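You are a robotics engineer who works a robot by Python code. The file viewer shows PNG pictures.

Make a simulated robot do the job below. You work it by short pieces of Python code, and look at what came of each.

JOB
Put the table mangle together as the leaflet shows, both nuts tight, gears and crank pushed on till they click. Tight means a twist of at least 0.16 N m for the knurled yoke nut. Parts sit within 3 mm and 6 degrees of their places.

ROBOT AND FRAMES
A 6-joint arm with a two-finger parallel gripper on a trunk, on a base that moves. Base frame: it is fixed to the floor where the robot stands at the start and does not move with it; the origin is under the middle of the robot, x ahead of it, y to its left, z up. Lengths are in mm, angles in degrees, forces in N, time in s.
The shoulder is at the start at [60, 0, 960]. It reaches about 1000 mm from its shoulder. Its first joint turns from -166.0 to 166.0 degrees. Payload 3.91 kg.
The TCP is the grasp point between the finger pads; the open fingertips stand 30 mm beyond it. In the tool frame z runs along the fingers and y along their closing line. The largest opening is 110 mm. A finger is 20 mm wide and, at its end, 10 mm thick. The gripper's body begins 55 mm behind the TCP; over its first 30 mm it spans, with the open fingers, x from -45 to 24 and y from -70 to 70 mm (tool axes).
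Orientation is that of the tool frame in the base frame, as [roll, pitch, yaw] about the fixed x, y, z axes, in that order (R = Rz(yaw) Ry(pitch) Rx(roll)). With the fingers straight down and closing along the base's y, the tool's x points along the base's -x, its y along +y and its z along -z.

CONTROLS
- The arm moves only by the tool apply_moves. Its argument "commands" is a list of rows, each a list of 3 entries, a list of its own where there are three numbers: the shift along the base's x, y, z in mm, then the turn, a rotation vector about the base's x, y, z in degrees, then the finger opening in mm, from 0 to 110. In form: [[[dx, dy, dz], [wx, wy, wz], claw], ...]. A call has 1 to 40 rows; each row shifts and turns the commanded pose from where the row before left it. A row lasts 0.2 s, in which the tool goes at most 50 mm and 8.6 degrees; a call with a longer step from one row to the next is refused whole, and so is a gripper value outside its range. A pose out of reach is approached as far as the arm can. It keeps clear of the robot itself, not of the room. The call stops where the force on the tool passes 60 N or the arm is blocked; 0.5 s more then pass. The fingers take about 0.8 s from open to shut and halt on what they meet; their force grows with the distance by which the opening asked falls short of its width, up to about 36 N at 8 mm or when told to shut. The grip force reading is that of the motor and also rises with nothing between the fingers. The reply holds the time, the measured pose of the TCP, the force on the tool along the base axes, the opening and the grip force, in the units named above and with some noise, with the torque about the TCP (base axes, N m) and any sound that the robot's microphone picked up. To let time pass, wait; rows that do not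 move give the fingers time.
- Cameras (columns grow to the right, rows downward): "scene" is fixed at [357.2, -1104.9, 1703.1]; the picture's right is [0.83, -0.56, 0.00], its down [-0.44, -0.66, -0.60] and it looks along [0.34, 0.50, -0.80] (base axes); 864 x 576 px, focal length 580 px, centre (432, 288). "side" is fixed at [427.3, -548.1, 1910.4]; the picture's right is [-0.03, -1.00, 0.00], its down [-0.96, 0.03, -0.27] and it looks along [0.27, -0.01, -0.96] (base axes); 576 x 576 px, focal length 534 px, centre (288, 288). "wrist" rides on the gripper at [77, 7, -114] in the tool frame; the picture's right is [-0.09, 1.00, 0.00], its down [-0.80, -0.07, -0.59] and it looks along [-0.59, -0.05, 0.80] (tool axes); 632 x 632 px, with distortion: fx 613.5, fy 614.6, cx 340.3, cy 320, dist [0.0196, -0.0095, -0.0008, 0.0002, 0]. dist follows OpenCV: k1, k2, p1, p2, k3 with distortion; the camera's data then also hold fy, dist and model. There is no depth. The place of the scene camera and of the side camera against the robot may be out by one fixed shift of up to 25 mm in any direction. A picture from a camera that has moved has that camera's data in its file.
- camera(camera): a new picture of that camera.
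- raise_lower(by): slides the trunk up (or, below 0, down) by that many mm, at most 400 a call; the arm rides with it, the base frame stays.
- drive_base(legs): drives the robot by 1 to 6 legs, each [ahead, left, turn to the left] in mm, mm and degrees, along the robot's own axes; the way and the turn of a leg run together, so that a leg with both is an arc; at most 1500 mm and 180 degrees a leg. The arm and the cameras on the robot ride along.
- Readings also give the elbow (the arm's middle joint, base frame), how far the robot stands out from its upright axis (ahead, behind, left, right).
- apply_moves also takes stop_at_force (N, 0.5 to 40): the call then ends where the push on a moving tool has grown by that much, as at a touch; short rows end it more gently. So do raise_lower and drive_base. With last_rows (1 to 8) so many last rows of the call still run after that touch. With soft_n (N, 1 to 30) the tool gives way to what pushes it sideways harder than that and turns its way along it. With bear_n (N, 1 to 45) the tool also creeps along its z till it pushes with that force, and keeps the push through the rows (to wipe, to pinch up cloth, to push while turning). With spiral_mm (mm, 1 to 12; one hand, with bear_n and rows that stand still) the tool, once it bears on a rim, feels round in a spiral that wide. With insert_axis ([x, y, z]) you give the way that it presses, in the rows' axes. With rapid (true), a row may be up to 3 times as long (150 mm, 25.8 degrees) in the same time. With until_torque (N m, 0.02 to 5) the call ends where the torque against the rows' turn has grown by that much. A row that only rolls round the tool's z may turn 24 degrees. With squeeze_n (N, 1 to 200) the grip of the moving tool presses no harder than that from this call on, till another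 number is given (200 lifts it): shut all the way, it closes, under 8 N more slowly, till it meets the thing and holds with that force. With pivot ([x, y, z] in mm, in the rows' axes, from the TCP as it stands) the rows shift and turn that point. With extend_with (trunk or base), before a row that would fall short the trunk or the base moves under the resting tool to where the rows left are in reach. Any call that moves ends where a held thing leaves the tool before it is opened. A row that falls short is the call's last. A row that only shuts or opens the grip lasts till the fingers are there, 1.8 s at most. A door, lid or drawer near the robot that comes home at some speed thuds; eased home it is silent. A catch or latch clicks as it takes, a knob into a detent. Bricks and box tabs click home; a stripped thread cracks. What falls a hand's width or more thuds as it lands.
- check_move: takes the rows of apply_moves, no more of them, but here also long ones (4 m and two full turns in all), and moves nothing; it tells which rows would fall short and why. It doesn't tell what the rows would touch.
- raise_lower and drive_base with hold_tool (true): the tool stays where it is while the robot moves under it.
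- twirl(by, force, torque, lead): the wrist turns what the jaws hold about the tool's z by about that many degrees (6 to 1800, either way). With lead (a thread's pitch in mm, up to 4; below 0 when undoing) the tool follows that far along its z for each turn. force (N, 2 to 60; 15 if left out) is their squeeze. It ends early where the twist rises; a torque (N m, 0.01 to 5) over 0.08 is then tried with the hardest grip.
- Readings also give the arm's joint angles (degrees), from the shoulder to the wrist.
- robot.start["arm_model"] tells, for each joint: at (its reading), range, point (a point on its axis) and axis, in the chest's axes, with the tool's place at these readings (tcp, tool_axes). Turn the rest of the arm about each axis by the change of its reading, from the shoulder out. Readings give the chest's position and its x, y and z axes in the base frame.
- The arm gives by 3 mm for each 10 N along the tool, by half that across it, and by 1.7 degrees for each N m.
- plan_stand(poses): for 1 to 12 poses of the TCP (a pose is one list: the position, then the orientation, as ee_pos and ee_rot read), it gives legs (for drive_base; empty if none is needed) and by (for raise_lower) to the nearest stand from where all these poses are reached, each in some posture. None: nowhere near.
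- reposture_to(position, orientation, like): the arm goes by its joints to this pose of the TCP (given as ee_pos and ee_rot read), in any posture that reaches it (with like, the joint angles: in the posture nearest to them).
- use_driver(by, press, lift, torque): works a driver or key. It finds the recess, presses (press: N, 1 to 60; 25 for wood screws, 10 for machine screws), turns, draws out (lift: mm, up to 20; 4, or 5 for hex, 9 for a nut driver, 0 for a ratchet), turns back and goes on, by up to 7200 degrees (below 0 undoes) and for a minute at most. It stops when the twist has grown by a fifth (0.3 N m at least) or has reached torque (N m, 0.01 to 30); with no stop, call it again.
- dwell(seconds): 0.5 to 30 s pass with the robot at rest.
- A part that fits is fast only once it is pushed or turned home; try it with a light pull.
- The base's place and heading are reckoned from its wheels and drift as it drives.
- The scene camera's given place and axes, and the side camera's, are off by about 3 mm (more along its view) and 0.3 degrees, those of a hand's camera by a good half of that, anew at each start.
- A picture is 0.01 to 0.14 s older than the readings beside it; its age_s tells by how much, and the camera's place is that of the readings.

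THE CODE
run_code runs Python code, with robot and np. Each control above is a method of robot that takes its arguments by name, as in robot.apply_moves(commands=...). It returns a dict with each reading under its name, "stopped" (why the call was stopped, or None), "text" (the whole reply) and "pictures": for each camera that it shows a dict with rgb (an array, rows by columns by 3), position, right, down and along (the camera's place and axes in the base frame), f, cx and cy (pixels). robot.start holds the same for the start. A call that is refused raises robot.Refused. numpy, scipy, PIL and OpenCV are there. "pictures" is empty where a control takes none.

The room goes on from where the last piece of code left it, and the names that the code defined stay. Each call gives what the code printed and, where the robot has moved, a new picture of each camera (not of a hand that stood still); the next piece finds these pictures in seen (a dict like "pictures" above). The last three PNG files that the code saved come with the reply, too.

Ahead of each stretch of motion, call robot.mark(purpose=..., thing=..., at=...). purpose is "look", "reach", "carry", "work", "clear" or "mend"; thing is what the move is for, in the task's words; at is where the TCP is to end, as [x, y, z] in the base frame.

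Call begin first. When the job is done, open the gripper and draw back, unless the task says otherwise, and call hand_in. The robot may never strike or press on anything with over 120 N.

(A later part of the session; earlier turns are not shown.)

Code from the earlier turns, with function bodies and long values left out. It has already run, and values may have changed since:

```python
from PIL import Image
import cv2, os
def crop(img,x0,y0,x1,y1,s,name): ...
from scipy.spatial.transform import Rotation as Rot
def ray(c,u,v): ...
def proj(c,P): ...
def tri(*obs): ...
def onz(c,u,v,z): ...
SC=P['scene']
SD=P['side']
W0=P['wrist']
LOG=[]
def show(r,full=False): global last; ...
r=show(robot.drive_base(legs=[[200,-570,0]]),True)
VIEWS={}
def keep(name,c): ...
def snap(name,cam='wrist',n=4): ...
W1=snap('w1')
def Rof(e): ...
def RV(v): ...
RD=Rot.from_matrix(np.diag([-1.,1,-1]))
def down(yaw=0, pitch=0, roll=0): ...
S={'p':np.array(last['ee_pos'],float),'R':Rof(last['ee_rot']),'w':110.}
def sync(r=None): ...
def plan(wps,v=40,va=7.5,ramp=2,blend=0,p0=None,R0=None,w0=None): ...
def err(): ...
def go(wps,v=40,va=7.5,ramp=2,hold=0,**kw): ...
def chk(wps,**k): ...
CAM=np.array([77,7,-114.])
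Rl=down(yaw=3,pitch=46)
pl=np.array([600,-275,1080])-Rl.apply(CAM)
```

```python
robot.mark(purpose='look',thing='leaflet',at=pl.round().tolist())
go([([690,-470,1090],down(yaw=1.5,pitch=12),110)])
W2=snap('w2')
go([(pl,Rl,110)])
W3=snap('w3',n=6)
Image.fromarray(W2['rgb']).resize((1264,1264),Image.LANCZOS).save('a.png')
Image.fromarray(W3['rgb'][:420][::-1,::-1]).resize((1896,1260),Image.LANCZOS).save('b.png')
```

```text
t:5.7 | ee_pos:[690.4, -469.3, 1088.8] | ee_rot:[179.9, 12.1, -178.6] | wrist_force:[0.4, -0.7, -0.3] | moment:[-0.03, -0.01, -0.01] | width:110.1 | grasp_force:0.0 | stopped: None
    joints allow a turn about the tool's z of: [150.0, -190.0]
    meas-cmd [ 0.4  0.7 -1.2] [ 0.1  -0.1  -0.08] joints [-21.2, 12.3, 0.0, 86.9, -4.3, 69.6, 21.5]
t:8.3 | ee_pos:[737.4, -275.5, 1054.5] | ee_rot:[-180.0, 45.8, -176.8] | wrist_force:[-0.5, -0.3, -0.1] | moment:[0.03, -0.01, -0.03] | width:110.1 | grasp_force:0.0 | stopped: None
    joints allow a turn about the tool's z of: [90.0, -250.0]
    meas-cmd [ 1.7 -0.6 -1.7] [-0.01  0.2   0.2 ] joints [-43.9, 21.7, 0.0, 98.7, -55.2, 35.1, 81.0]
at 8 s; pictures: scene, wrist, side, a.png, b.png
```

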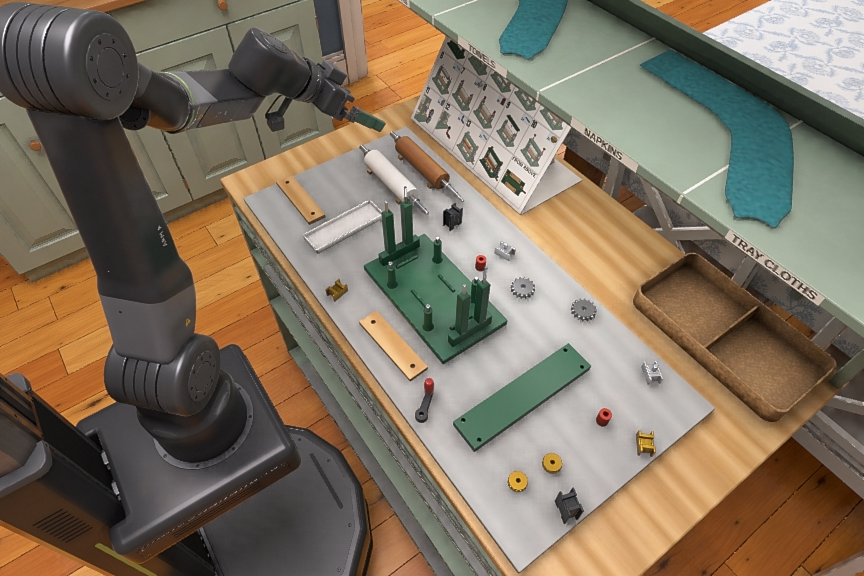

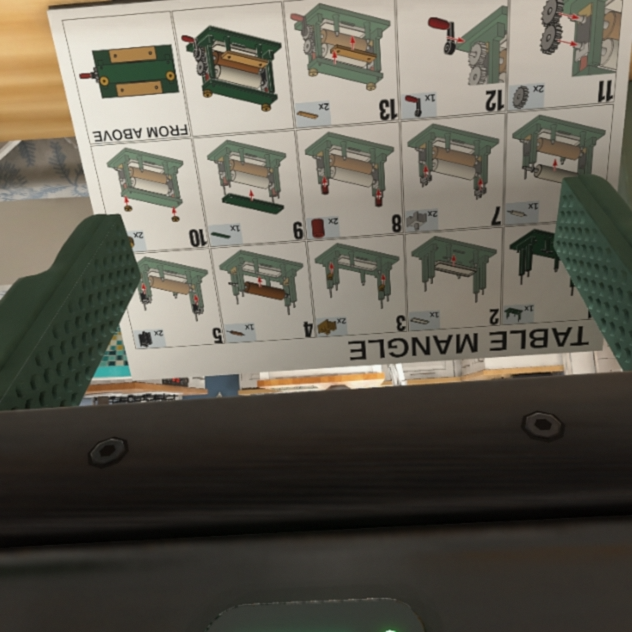

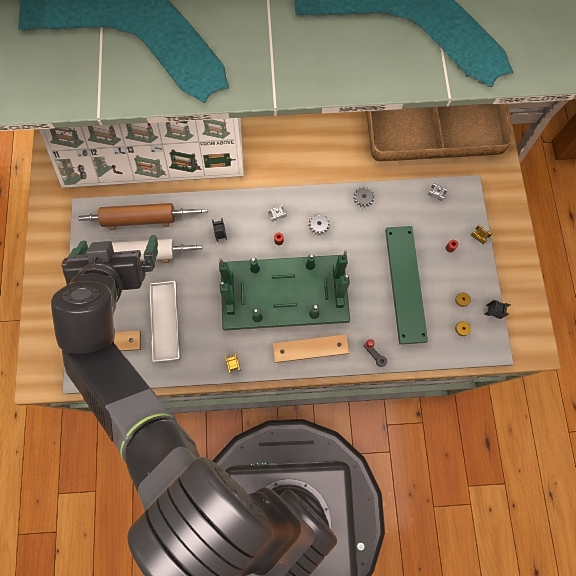

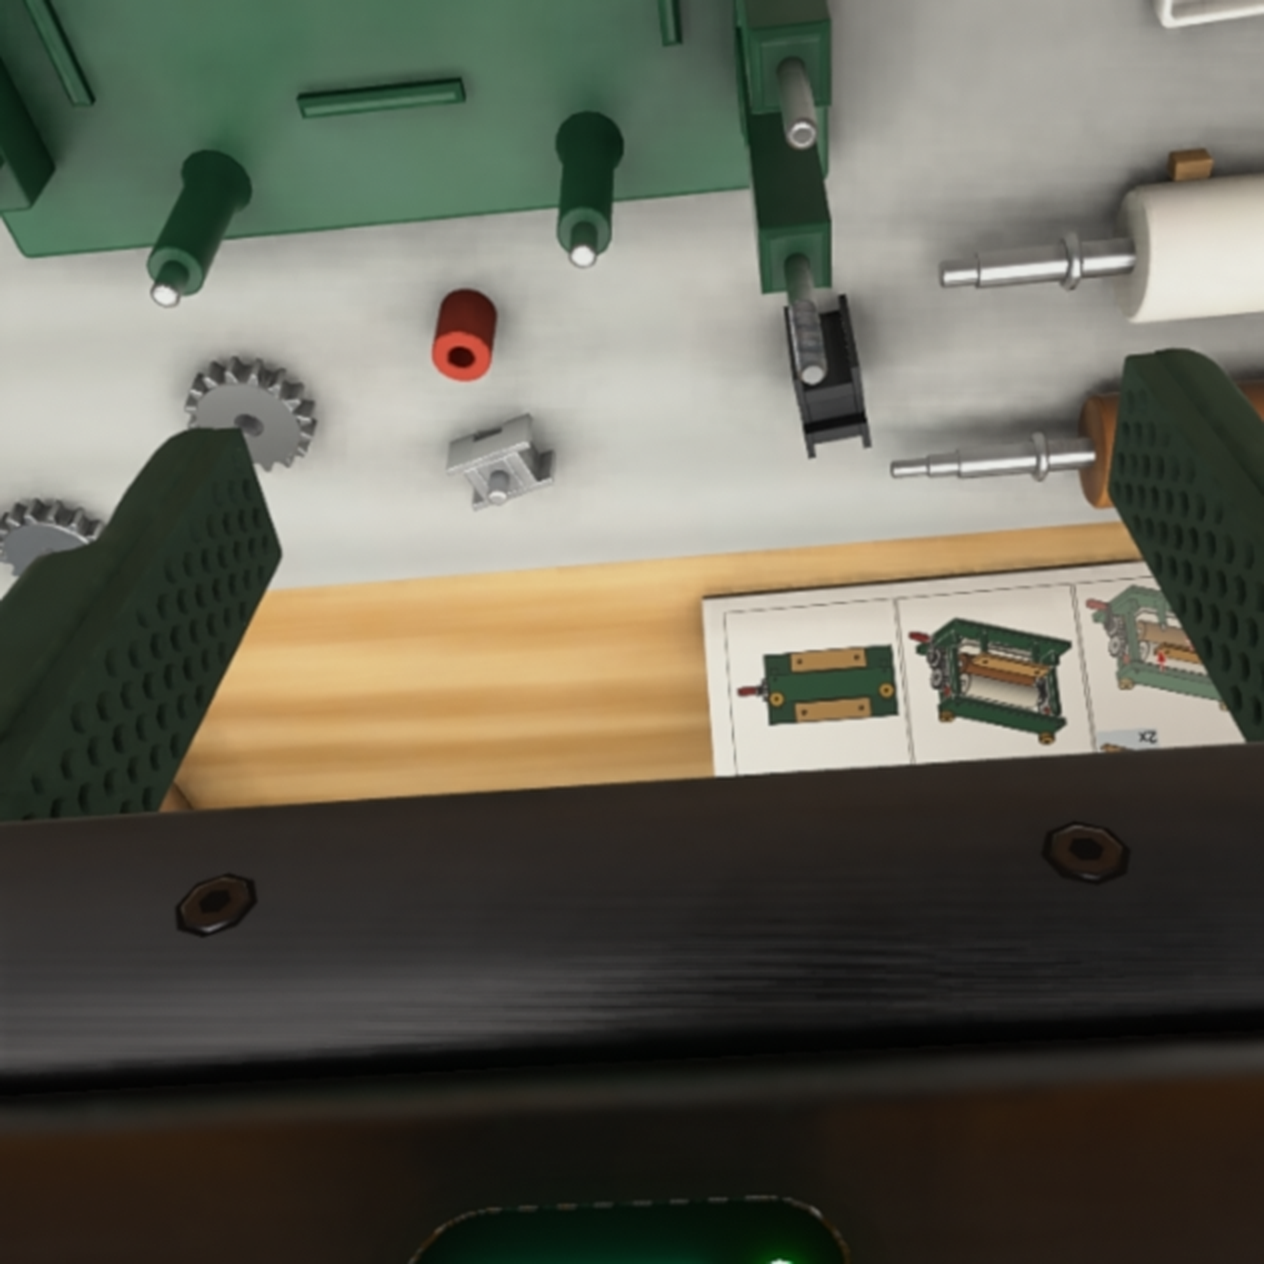

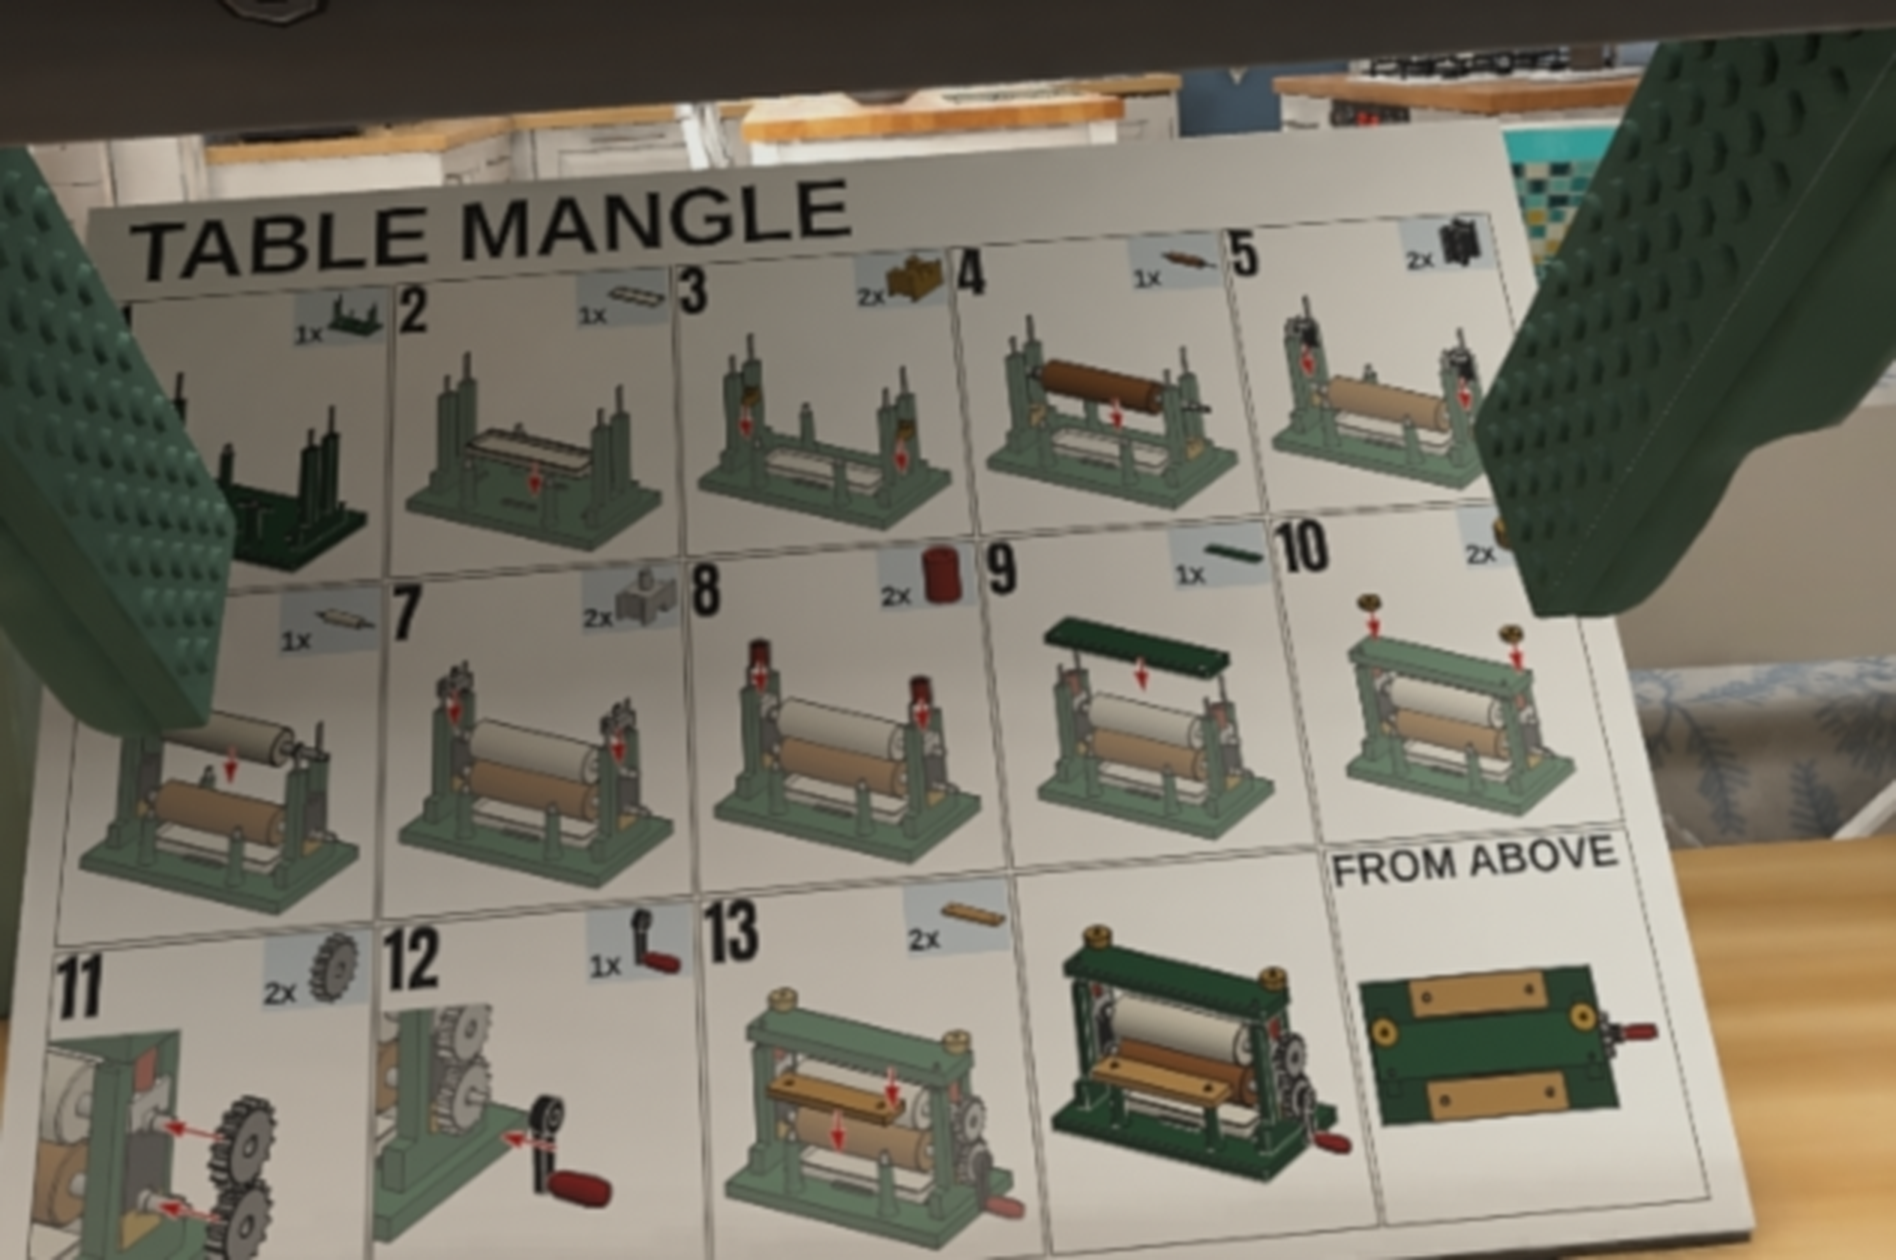

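```python
W3=snap('w3',n=16)
im=W3['rgb'][:420][::-1,::-1].astype(float)
im=np.clip((im/190.)**0.8*255,0,255).astype(np.uint8)
bl=cv2.GaussianBlur(im.astype(float),(0,0),1.0); im=np.clip(im+1.0*(im-bl),0,255).astype(np.uint8)
crop(im,220,70,520,190,6,'a.png')
crop(im,0,300,240,420,7,'b.png')
crop(im,330,280,580,410,7,'c.png')
```

```text
at 8 s; pictures: a.png, b.png, c.png
```

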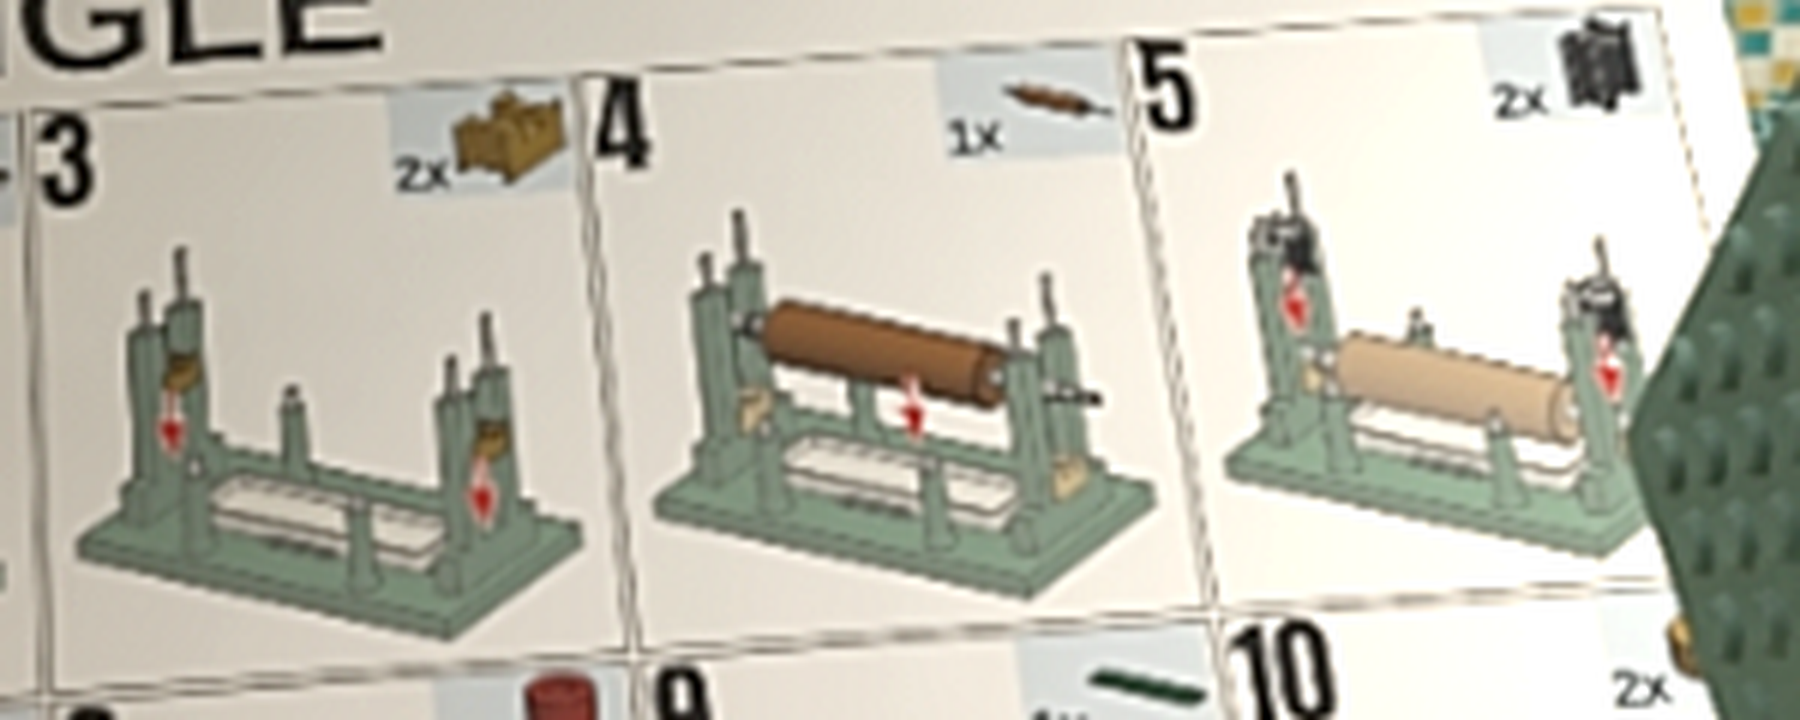

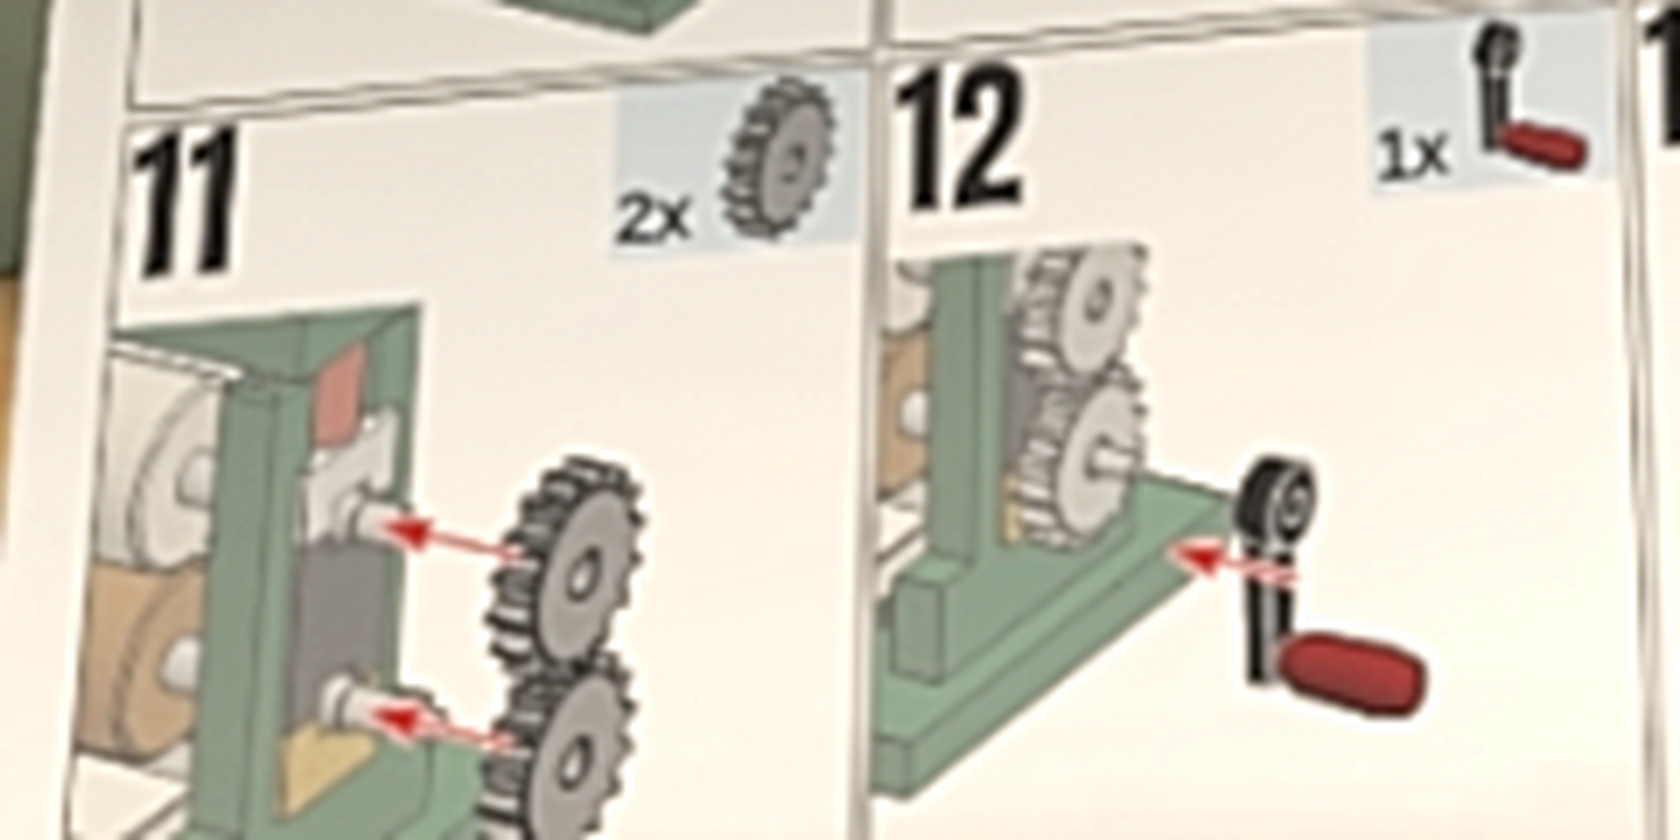

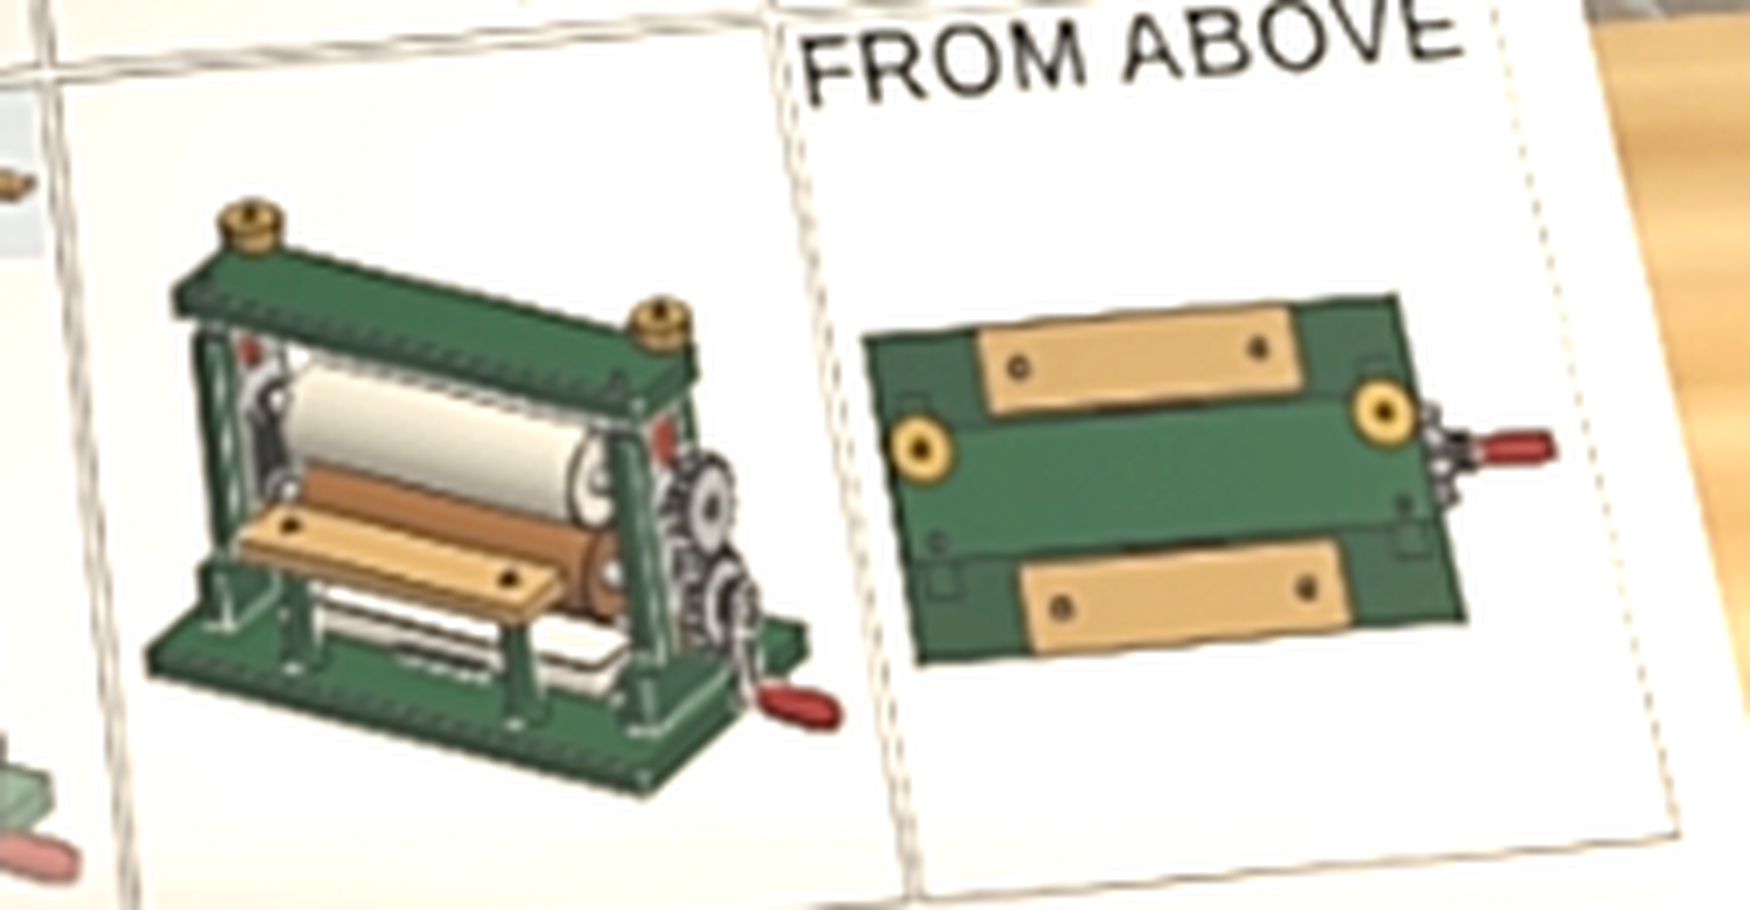

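```python
from PIL import ImageDraw
def zoom(c,x0,y0,x1,y1,s,name,pts=(),lines=(),gam=1.0,grid=20,ret=False):
    a=c['rgb'].astype(float)
    if gam!=1: a=255*(a/255)**gam
    a=a.astype(np.uint8)
    M=np.array([[1/s,0,x0],[0,1/s,y0]])
    z=cv2.warpAffine(a,M,(int((x1-x0)*s),int((y1-y0)*s)),flags=cv2.INTER_CUBIC|cv2.WARP_INVERSE_MAP)
    im=Image.fromarray(z); d=ImageDraw.Draw(im)
    if grid:
        for x in range(int(np.ceil(x0/grid))*grid,int(x1),grid): d.line([((x-x0)*s,0),((x-x0)*s,8)],fill=(255,255,0)); d.text(((x-x0)*s+2,8),str(x),fill=(255,255,0))
        for y in range(int(np.ceil(y0/grid))*grid,int(y1),grid): d.line([(0,(y-y0)*s),(8,(y-y0)*s)],fill=(255,255,0)); d.text((10,(y-y0)*s-4),str(y),fill=(255,255,0))
    for p in pts:
        u,v=proj(c,p) if len(p)==3 else p
        X,Y=(u-x0)*s,(v-y0)*s; d.line([(X-5,Y),(X+5,Y)],fill=(255,0,255)); d.line([(X,Y-5),(X,Y+5)],fill=(255,0,255))
    for L in lines:
        q=np.atleast_2d(proj(c,L)); d.line([((u-x0)*s,(v-y0)*s) for u,v in q],fill=(255,0,255),width=1)
    if ret: return im
    im.save(name)
SDa=snap('side_a','side',8); SCa=snap('scene_a','scene',8)
zoom(W1,290,0,632,360,4,'a.png',gam=0.75)
zoom(SDa,200,190,380,340,8,'b.png',gam=0.75)
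zoom(SCa,350,180,550,370,7,'c.png',gam=0.75)
```

```text
at 8 s; pictures: a.png, b.png, c.png
```

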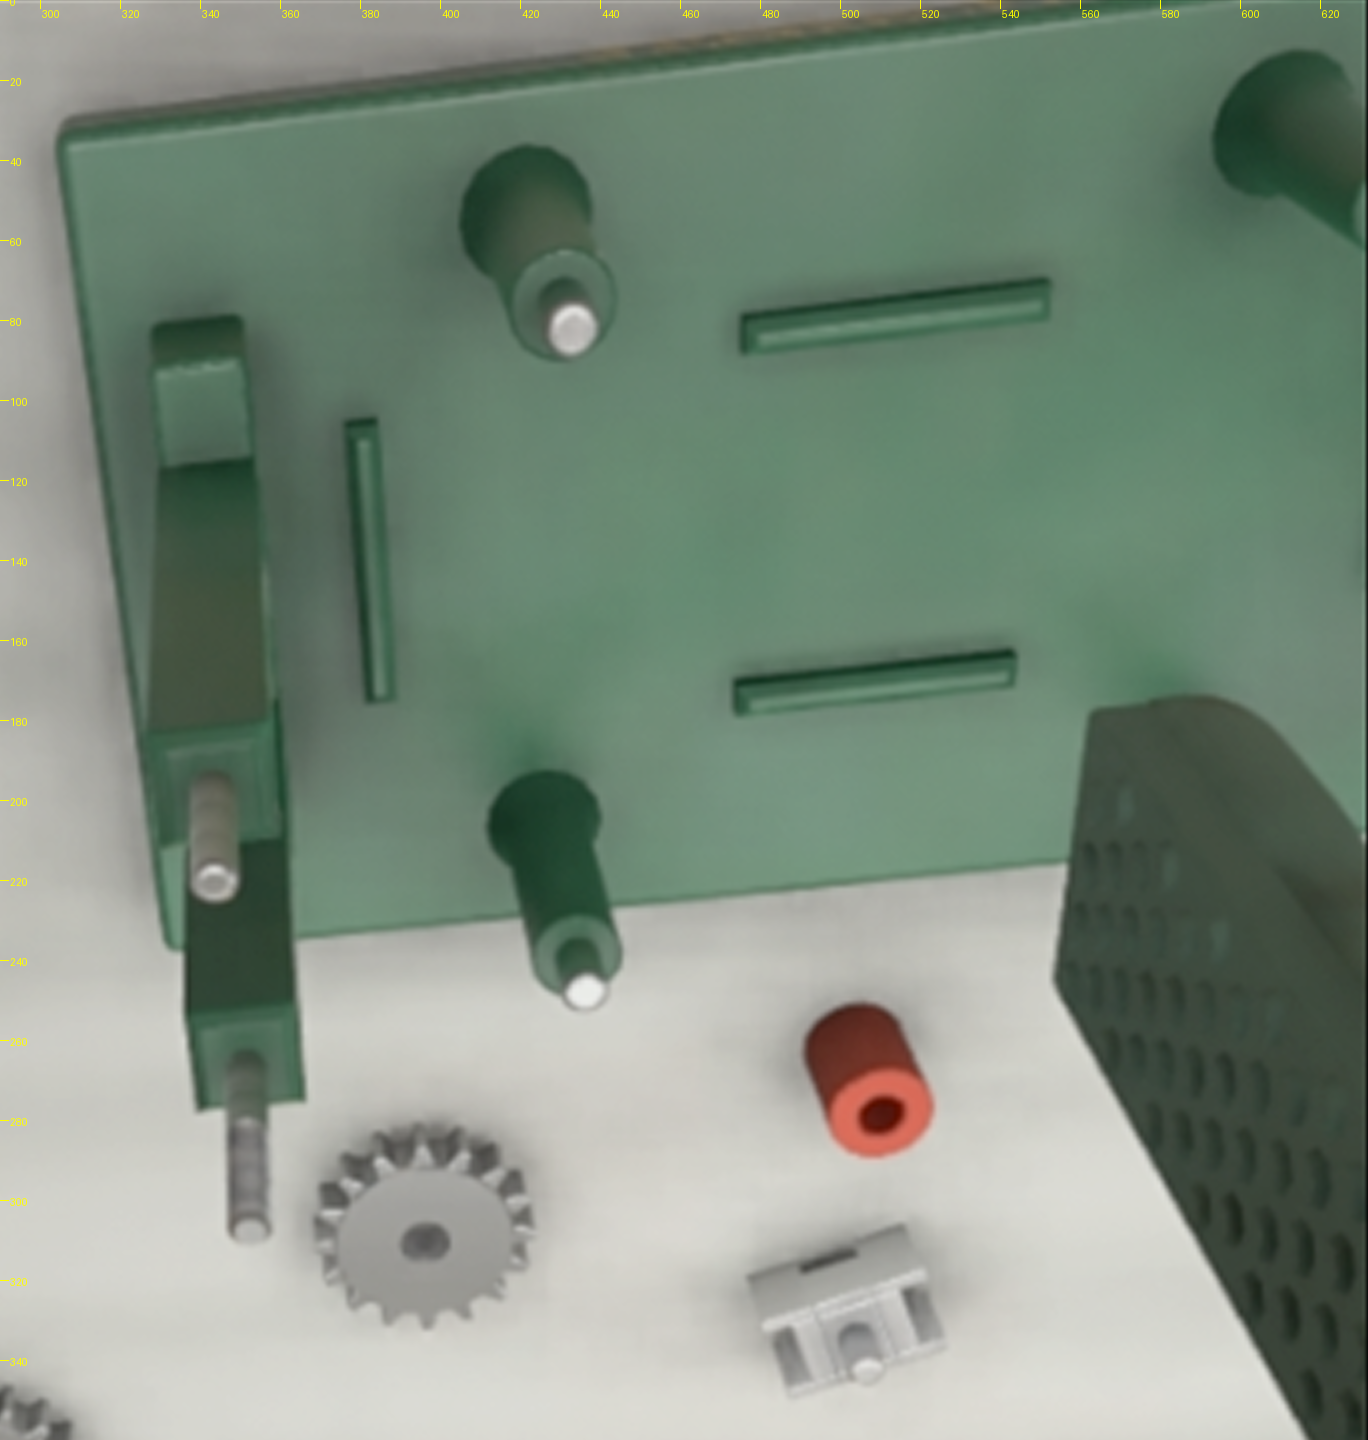

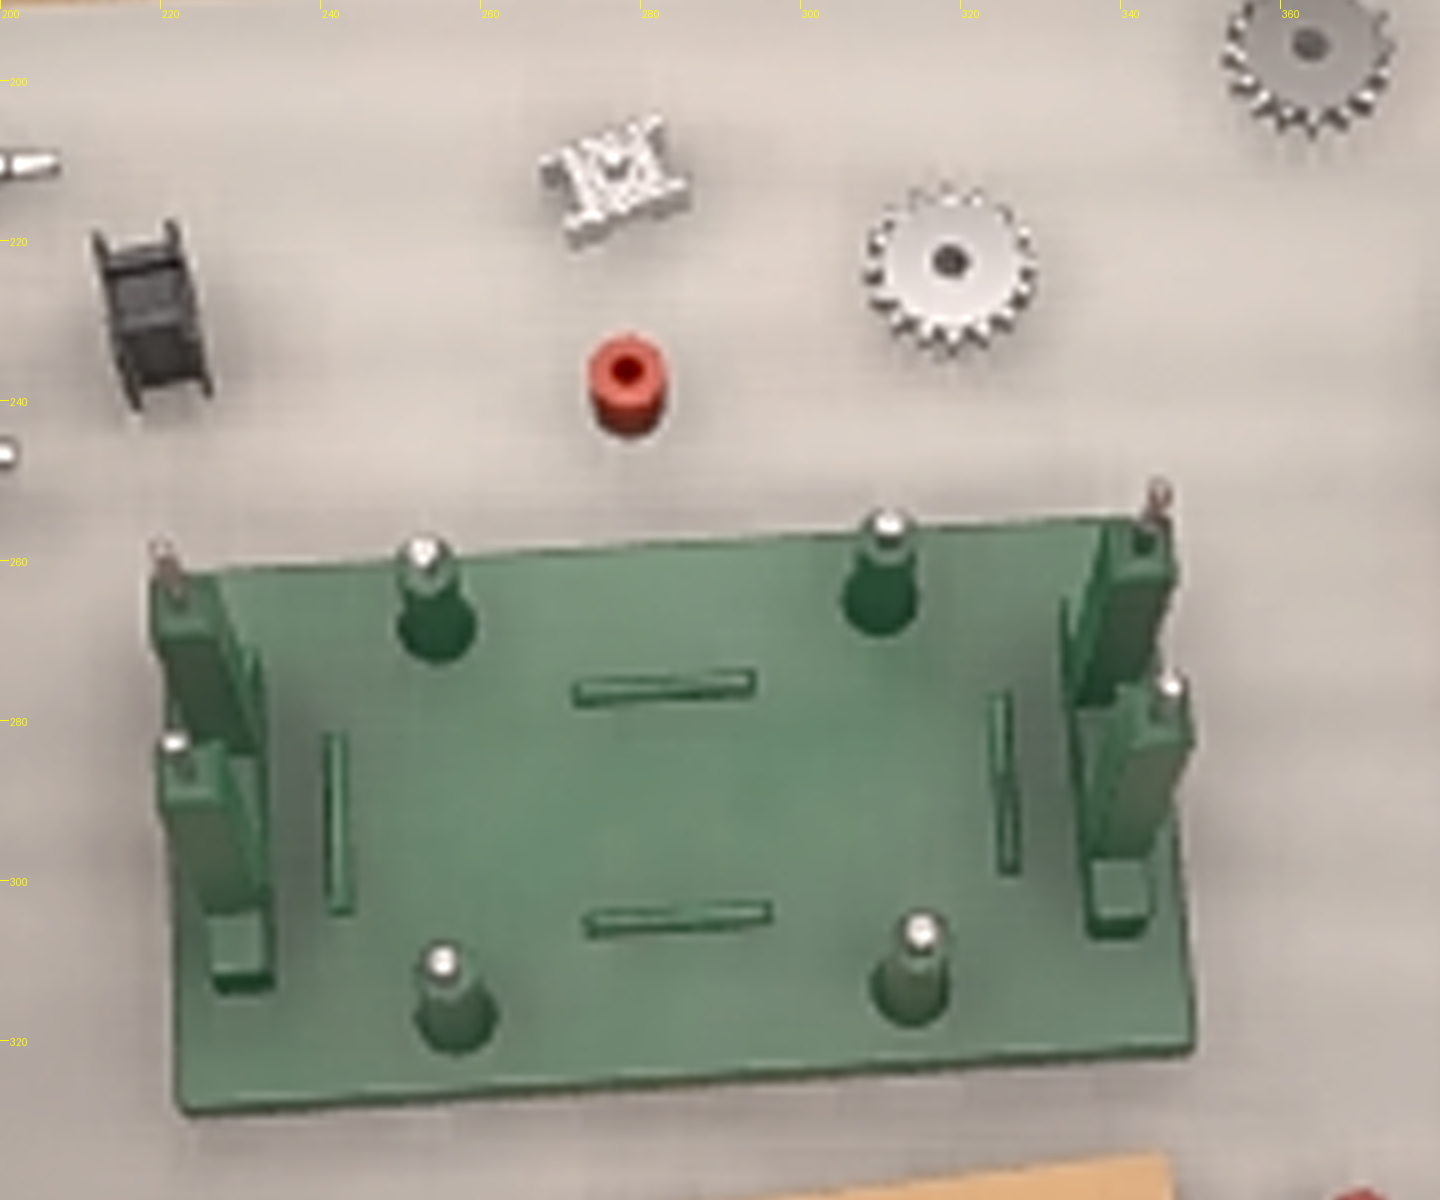

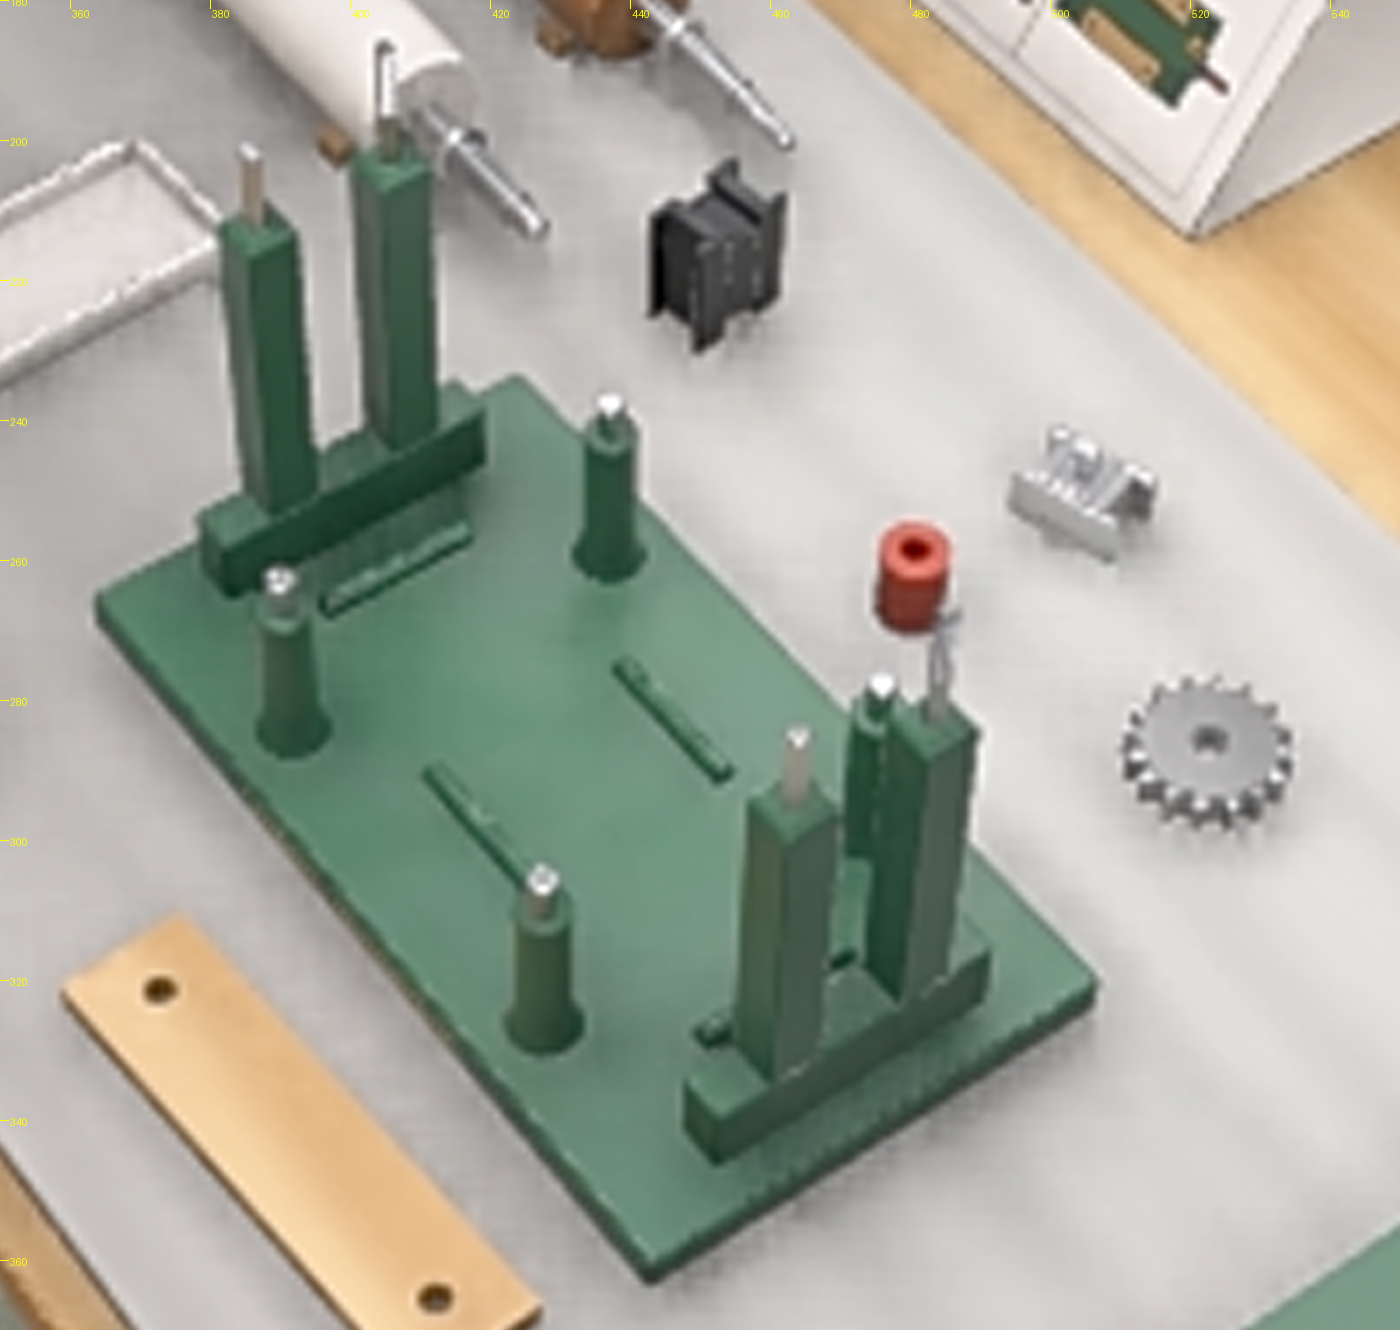

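```python
from scipy.optimize import least_squares
VIEWS['side0']=SD; VIEWS['scene0']=SC
OBS={}
def ob(view,**kw):
    for k,(u,v) in kw.items(): OBS.setdefault(k,{})[view]=(u,v)
def obz(view,x0,y0,s,**kw): ob(view,**{k:(x0+u/s,y0+v/s) for k,(u,v) in kw.items()})
obz('w1',290,0,4,pegFR=(573,329),pegBR=(585,991),pinFR=(214,883),studBR=(250,1230),red1=(881,1113),gear1=(426,1242),sil1=(868,1370))
obz('side_a',200,190,8,pegFR=(921,931),pegFL=(442,961),pegBR=(888,526),pegBL=(424,552),pinFR=(1170,685),pinFL=(174,742),studBR=(1160,492),studBL=(162,551),red1=(628,370),gear1=(951,261),gear2=(1310,45))
obz('scene_a',350,180,7,pegFR=(543,879),pegFL=(280,579),pegBR=(882,684),pegBL=(610,403),pinFR=(798,735),pinFL=(249,152),studBR=(948,615),studBL=(384,47),red1=(914,549),gear1=(1210,739),sil1=(1086,447),leafBR=(1191,235),bdA_L=(160,990),bdA_R=(436,1298))
obz('w2',-.25,-.25,2,pegBR=(166,294),pegBL=(582,256),pinFL=(801,134),studBL=(813,373),red1=(461,356),gear1=(248,425),sil1=(497,494),leafBR=(703,599))
ob('w3',leafBR=(48.2,10.2))
def blob(c,u,v,r=4,dark=True):
    g=c['rgb'].astype(float).mean(2)
    for _ in range(4):
        x0,y0=int(round(u))-r-1,int(round(v))-r-1
        Y,X=np.mgrid[y0:y0+2*r+3,x0:x0+2*r+3]; p=g[y0:y0+2*r+3,x0:x0+2*r+3]
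        d=np.hypot(X-u,Y-v); bg=np.median(p[(d>r-0.7)&(d<r+0.7)])
        w=(bg-p) if dark else (p-bg); w=np.clip(w/max(w[d<r].max(),1e-6),0,0.7); w=np.clip(w-0.15,0,1)*(d<=r)
        u,v=(w*X).sum()/w.sum(),(w*Y).sum()/w.sum()
    return round(u,2),round(v,2)
ob('side0',bdA_L=blob(SD,282,351),bdA_R=blob(SD,339,344),bdB_L=blob(SD,73.5,344),bdB_R=blob(SD,131,340),nut1=blob(SD,463.5,328),nut2=blob(SD,463,299),
   ykFL=blob(SD,403,335.5,3),ykFR=blob(SD,423,334.5,3),ykBL=blob(SD,390.5,233,3),ykBR=blob(SD,409.5,232,3))
ob('scene0',bdB_L=blob(SC,287,182),bdB_R=blob(SC,313,213),nut1=blob(SC,518,480),nut2=blob(SC,552,462),gear2=blob(SC,583.5,308),
   ykFL=blob(SC,463,419.5),ykFR=blob(SC,479,439.5),ykBL=blob(SC,565,350),ykBR=blob(SC,581.5,366.5))
ob('w1',ykBL=blob(W1,210.5,295.5,7),ykBR=blob(W1,161.5,300,7),gear2=blob(W1,286.3,372.5,8))
def kind(n): return 'scene' if n.startswith('scene') else 'side' if n.startswith('side') else 'wrist'
CAL={'scene':np.zeros(6),'side':np.zeros(6),'wrist':np.zeros(6)}
def corr(c,k,x=None,extra=None):
    x=CAL[k] if x is None else x
    A=np.array([c['right'],c['down'],c['along']]).T
    U,_,Vt=np.linalg.svd(A);A=U@Vt
    if extra is not None: x=x+extra
    B=A@RV(x[3:]).as_matrix()
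    d=dict(c); d['position']=np.array(c['position'])+(A@x[:3] if k=='wrist' else x[:3]); d['right'],d['down'],d['along']=B.T
    return d
def V(n): return corr(VIEWS[n],kind(n))
PT={}
def BA(verbose=True,cons=None):
    names=[k for k in OBS if len(OBS[k])>1]
    wv=sorted({v for k in names for v in OBS[k] if kind(v)=='wrist'})
    x0=np.r_[CAL['scene'],CAL['side'],CAL['wrist'],np.zeros(6*len(wv)),np.concatenate([tri(*[(V(v),*uv) for v,uv in OBS[k].items()])[0] for k in names])]
    byv={}
    for i,k in enumerate(names):
        for v,uv in OBS[k].items(): byv.setdefault(v,[]).append((i,uv))
    def f(x,det=False):
        cal={'scene':x[:6],'side':x[6:12],'wrist':x[12:18]}; e=x[18:18+6*len(wv)].reshape(-1,6); pts=x[18+6*len(wv):].reshape(-1,3)
        res=[];D={}
        for v,L in byv.items():
            c=corr(VIEWS[v],kind(v),cal[kind(v)],e[wv.index(v)] if v in wv else None)
            d=np.atleast_2d(proj(c,pts[[i for i,_ in L]]))-np.array([uv for _,uv in L])
            res.append(d.ravel()/(0.6 if v in wv else 0.35)); D[v]={names[i]:dd.round(1).tolist() for (i,_),dd in zip(L,d) if np.linalg.norm(dd)>1.0}
        res+=[(x[:3]-x[6:9])/5,(x[:3]+x[6:9])/30,x[3:6]/.3,x[9:12]/.3,x[12:15]/1.5,x[15:18]/.2,(e/np.array([.2,.2,.2,.04,.04,.04])).ravel()]
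        if cons: res.append(cons(dict(zip(names,pts))))
        return D if det else np.concatenate(res)
    s=least_squares(f,x0,loss='soft_l1',f_scale=2)
    x=s.x; CAL['scene'],CAL['side'],CAL['wrist']=x[:6],x[6:12],x[12:18]
    PT.update(dict(zip(names,x[18+6*len(wv):].reshape(-1,3))))
    if verbose:
        for k in CAL: print(k,CAL[k].round(2))
        print('cost',s.cost,{k:v for k,v in f(x,True).items() if v})
        for k in names: print(k,PT[k].round(1),end='; ')
        print()
def cons(p):
    r=[]
    for grp in (['pegFR','pegFL','pegBR','pegBL'],['pinFR','pinFL'],['studBR','studBL'],['ykFL','ykFR','ykBL','ykBR'],['bdA_L','bdA_R','bdB_L','bdB_R'],['gear1','gear2'],['nut1','nut2']):
        z=np.array([p[k][2] for k in grp if k in p]); r+=list((z-z.mean())/0.3)
    return np.array(r)
BA(cons=cons)
```

```text
scene [-2.67 -6.22 -3.53 -0.07 -0.06 -0.28]
side [-2.75 -6.51 -1.03 -0.03  0.17 -0.41]
wrist [ 0.1   0.4   1.19  0.04 -0.06 -0.17]
cost 10.659808897302131 {}
pegFR [ 671.9 -620.7  877.1]; pegBR [ 779.  -616.9  877.1]; pinFR [ 706.4 -674.3  970.1]; studBR [ 748.6 -672.8  983.3]; red1 [ 842.8 -550.9  823.5]; gear1 [ 878.6 -641.2  808.3]; sil1 [ 905.2 -548.8  826.1]; pegFL [ 667.6 -501.6  877.1]; pegBL [ 774.8 -498.1  877.2]; pinFL [ 698.1 -445.9  970.2]; studBL [ 740.2 -444.   983.3]; gear2 [ 941.1 -745.   808.3]; leafBR [1010.9 -472.7  787.3]; bdA_L [ 595.9 -551.7  804.6]; bdA_R [ 607.2 -670.6  804.7]; bdB_L [ 623.8 -117.9  804.6]; bdB_R [ 628.2 -236.9  804.6]; nut1 [ 632.9 -932.6  812.2]; nut2 [ 695.9 -939.7  812.2]; ykFL [ 620.2 -804.8  812.1]; ykFR [ 621.9 -846.8  812.1]; ykBL [ 848.6 -796.5  812.1]; ykBR [ 850.  -838.2  812.1];
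at 8 s; pictures: none, as the robot has not moved
```

```python
def fitframe():
    global FC,FY,FR
    L=np.mean([PT[k] for k in('pinFL','studBL')],0);R_=np.mean([PT[k] for k in('pinFR','studBR')],0)
    FC=np.r_[((L+R_)/2)[:2],0]; FY=np.degrees(np.arctan2(-(L-R_)[0],(L-R_)[1])); FR=RV([0,0,FY])
    print('frame',FC.round(2),round(FY,2)); 
    for k in ('pinFL','studBL','pinFR','studBR','pegFL','pegBL','pegFR','pegBR'): print(k,toF(PT[k]).round(1),end='; ')
    print()
def F(a,b=None,z=None):
    p=np.array(a,float) if b is None else np.array([a,b,z],float)
    return FC+FR.apply(p)
def toF(p): return FR.inv().apply(np.array(p,float)-FC)
fitframe()
def box(a0,a1,b0,b1,z0,z1,T=None):
    T=T or F
    q=[(a0,b0),(a1,b0),(a1,b1),(a0,b1),(a0,b0)]
    return [T(np.array([(a,b,z) for a,b in q],float)) for z in(z0,z1)]+[T(np.array([(a,b,z0),(a,b,z1)],float)) for a,b in q[:4]]
def circ(p,r,n=24,ax=None):
    t=np.linspace(0,2*np.pi,n+1); q=np.stack([r*np.cos(t),r*np.sin(t),0*t],1)
    if ax is not None: q=ax.apply(q)
    return np.array(p)+q
w1,w2,sc,sd=V('w1'),V('w2'),V('scene_a'),V('side_a')
def z1(x,y): return (w1,290+x/4,y/4)
def zs(x,y): return (sc,350+x/7,180+y/7)
def zd(x,y): return (sd,200+x/8,190+y/8)
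for n,o in dict(baseFR=[z1(62,148),zs(651,1262),zd(1192,1040)],baseBR=[z1(168,950),zs(1098,985)],sillFRtop=[z1(156,372),zs(718,1120),zd(1150,903)],sillFRtopin=[z1(246,362),zs(684,1085),zd(1088,906)],sillFRbot=[z1(151,326),zs(718,1163)],
   postFRbot=[z1(162,468),zs(775,1082)],postFRtop=[z1(146,737),zs(785,841)],postBRtop=[z1(186,1016),zs(932,765)]).items():
    p,e=tri(*o);print(n,toF(p).round(1),e)
ZM=797.5
def framelines():
    L=box(-73,73,-130,130,ZM,807)
    for s in(-1,1):
        L+=box(-46,46,s*114.3-7,s*114.3+7,807,829)
        for t in(-1,1): L+=box(t*21-7,t*21+7,s*114.3-7,s*114.3+7,829,950)
    return L
zoom(w1,290,0,632,360,4,'a.png',gam=0.75,lines=framelines())
zoom(sc,350,180,550,370,7,'b.png',gam=0.75,lines=framelines())
zoom(w2,320,0,480,240,6,'c.png',gam=0.6,lines=framelines())
```

```text
frame [ 723.35 -559.26    0.  ] 2.09
pinFL [-21.1 114.2 970.2]; studBL [ 21.1 114.5 983.3]; pinFR [ -21.1 -114.3  970.1]; studBR [  21.1 -114.4  983.3]; pegFL [-53.6  59.7 877.1]; pegBL [ 53.6  59.2 877.2]; pegFR [-53.7 -59.5 877.1]; pegBR [ 53.5 -59.6 877.1]; 
baseFR [ -71.8 -132.8  811. ] [0.5, 0.5, 0.1]
baseBR [  73.8 -133.5  811. ] [0.8, 0.8]
sillFRtop [ -42.  -121.3  836.1] [0.4, 1.5, 1.8]
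sillFRtopin [ -41.  -106.2  832.2] [0.4, 1.8, 1.8]
sillFRbot [ -43.8 -122.   816.7] [0.3, 0.3]
postFRbot [ -27.2 -121.8  839. ] [0.8, 0.8]
postFRtop [ -29.  -122.1  944.4] [0.2, 0.2]
postBRtop [  14.7 -122.1  939.9] [0.3, 0.3]
at 8 s; pictures: a.png, b.png, c.png
```

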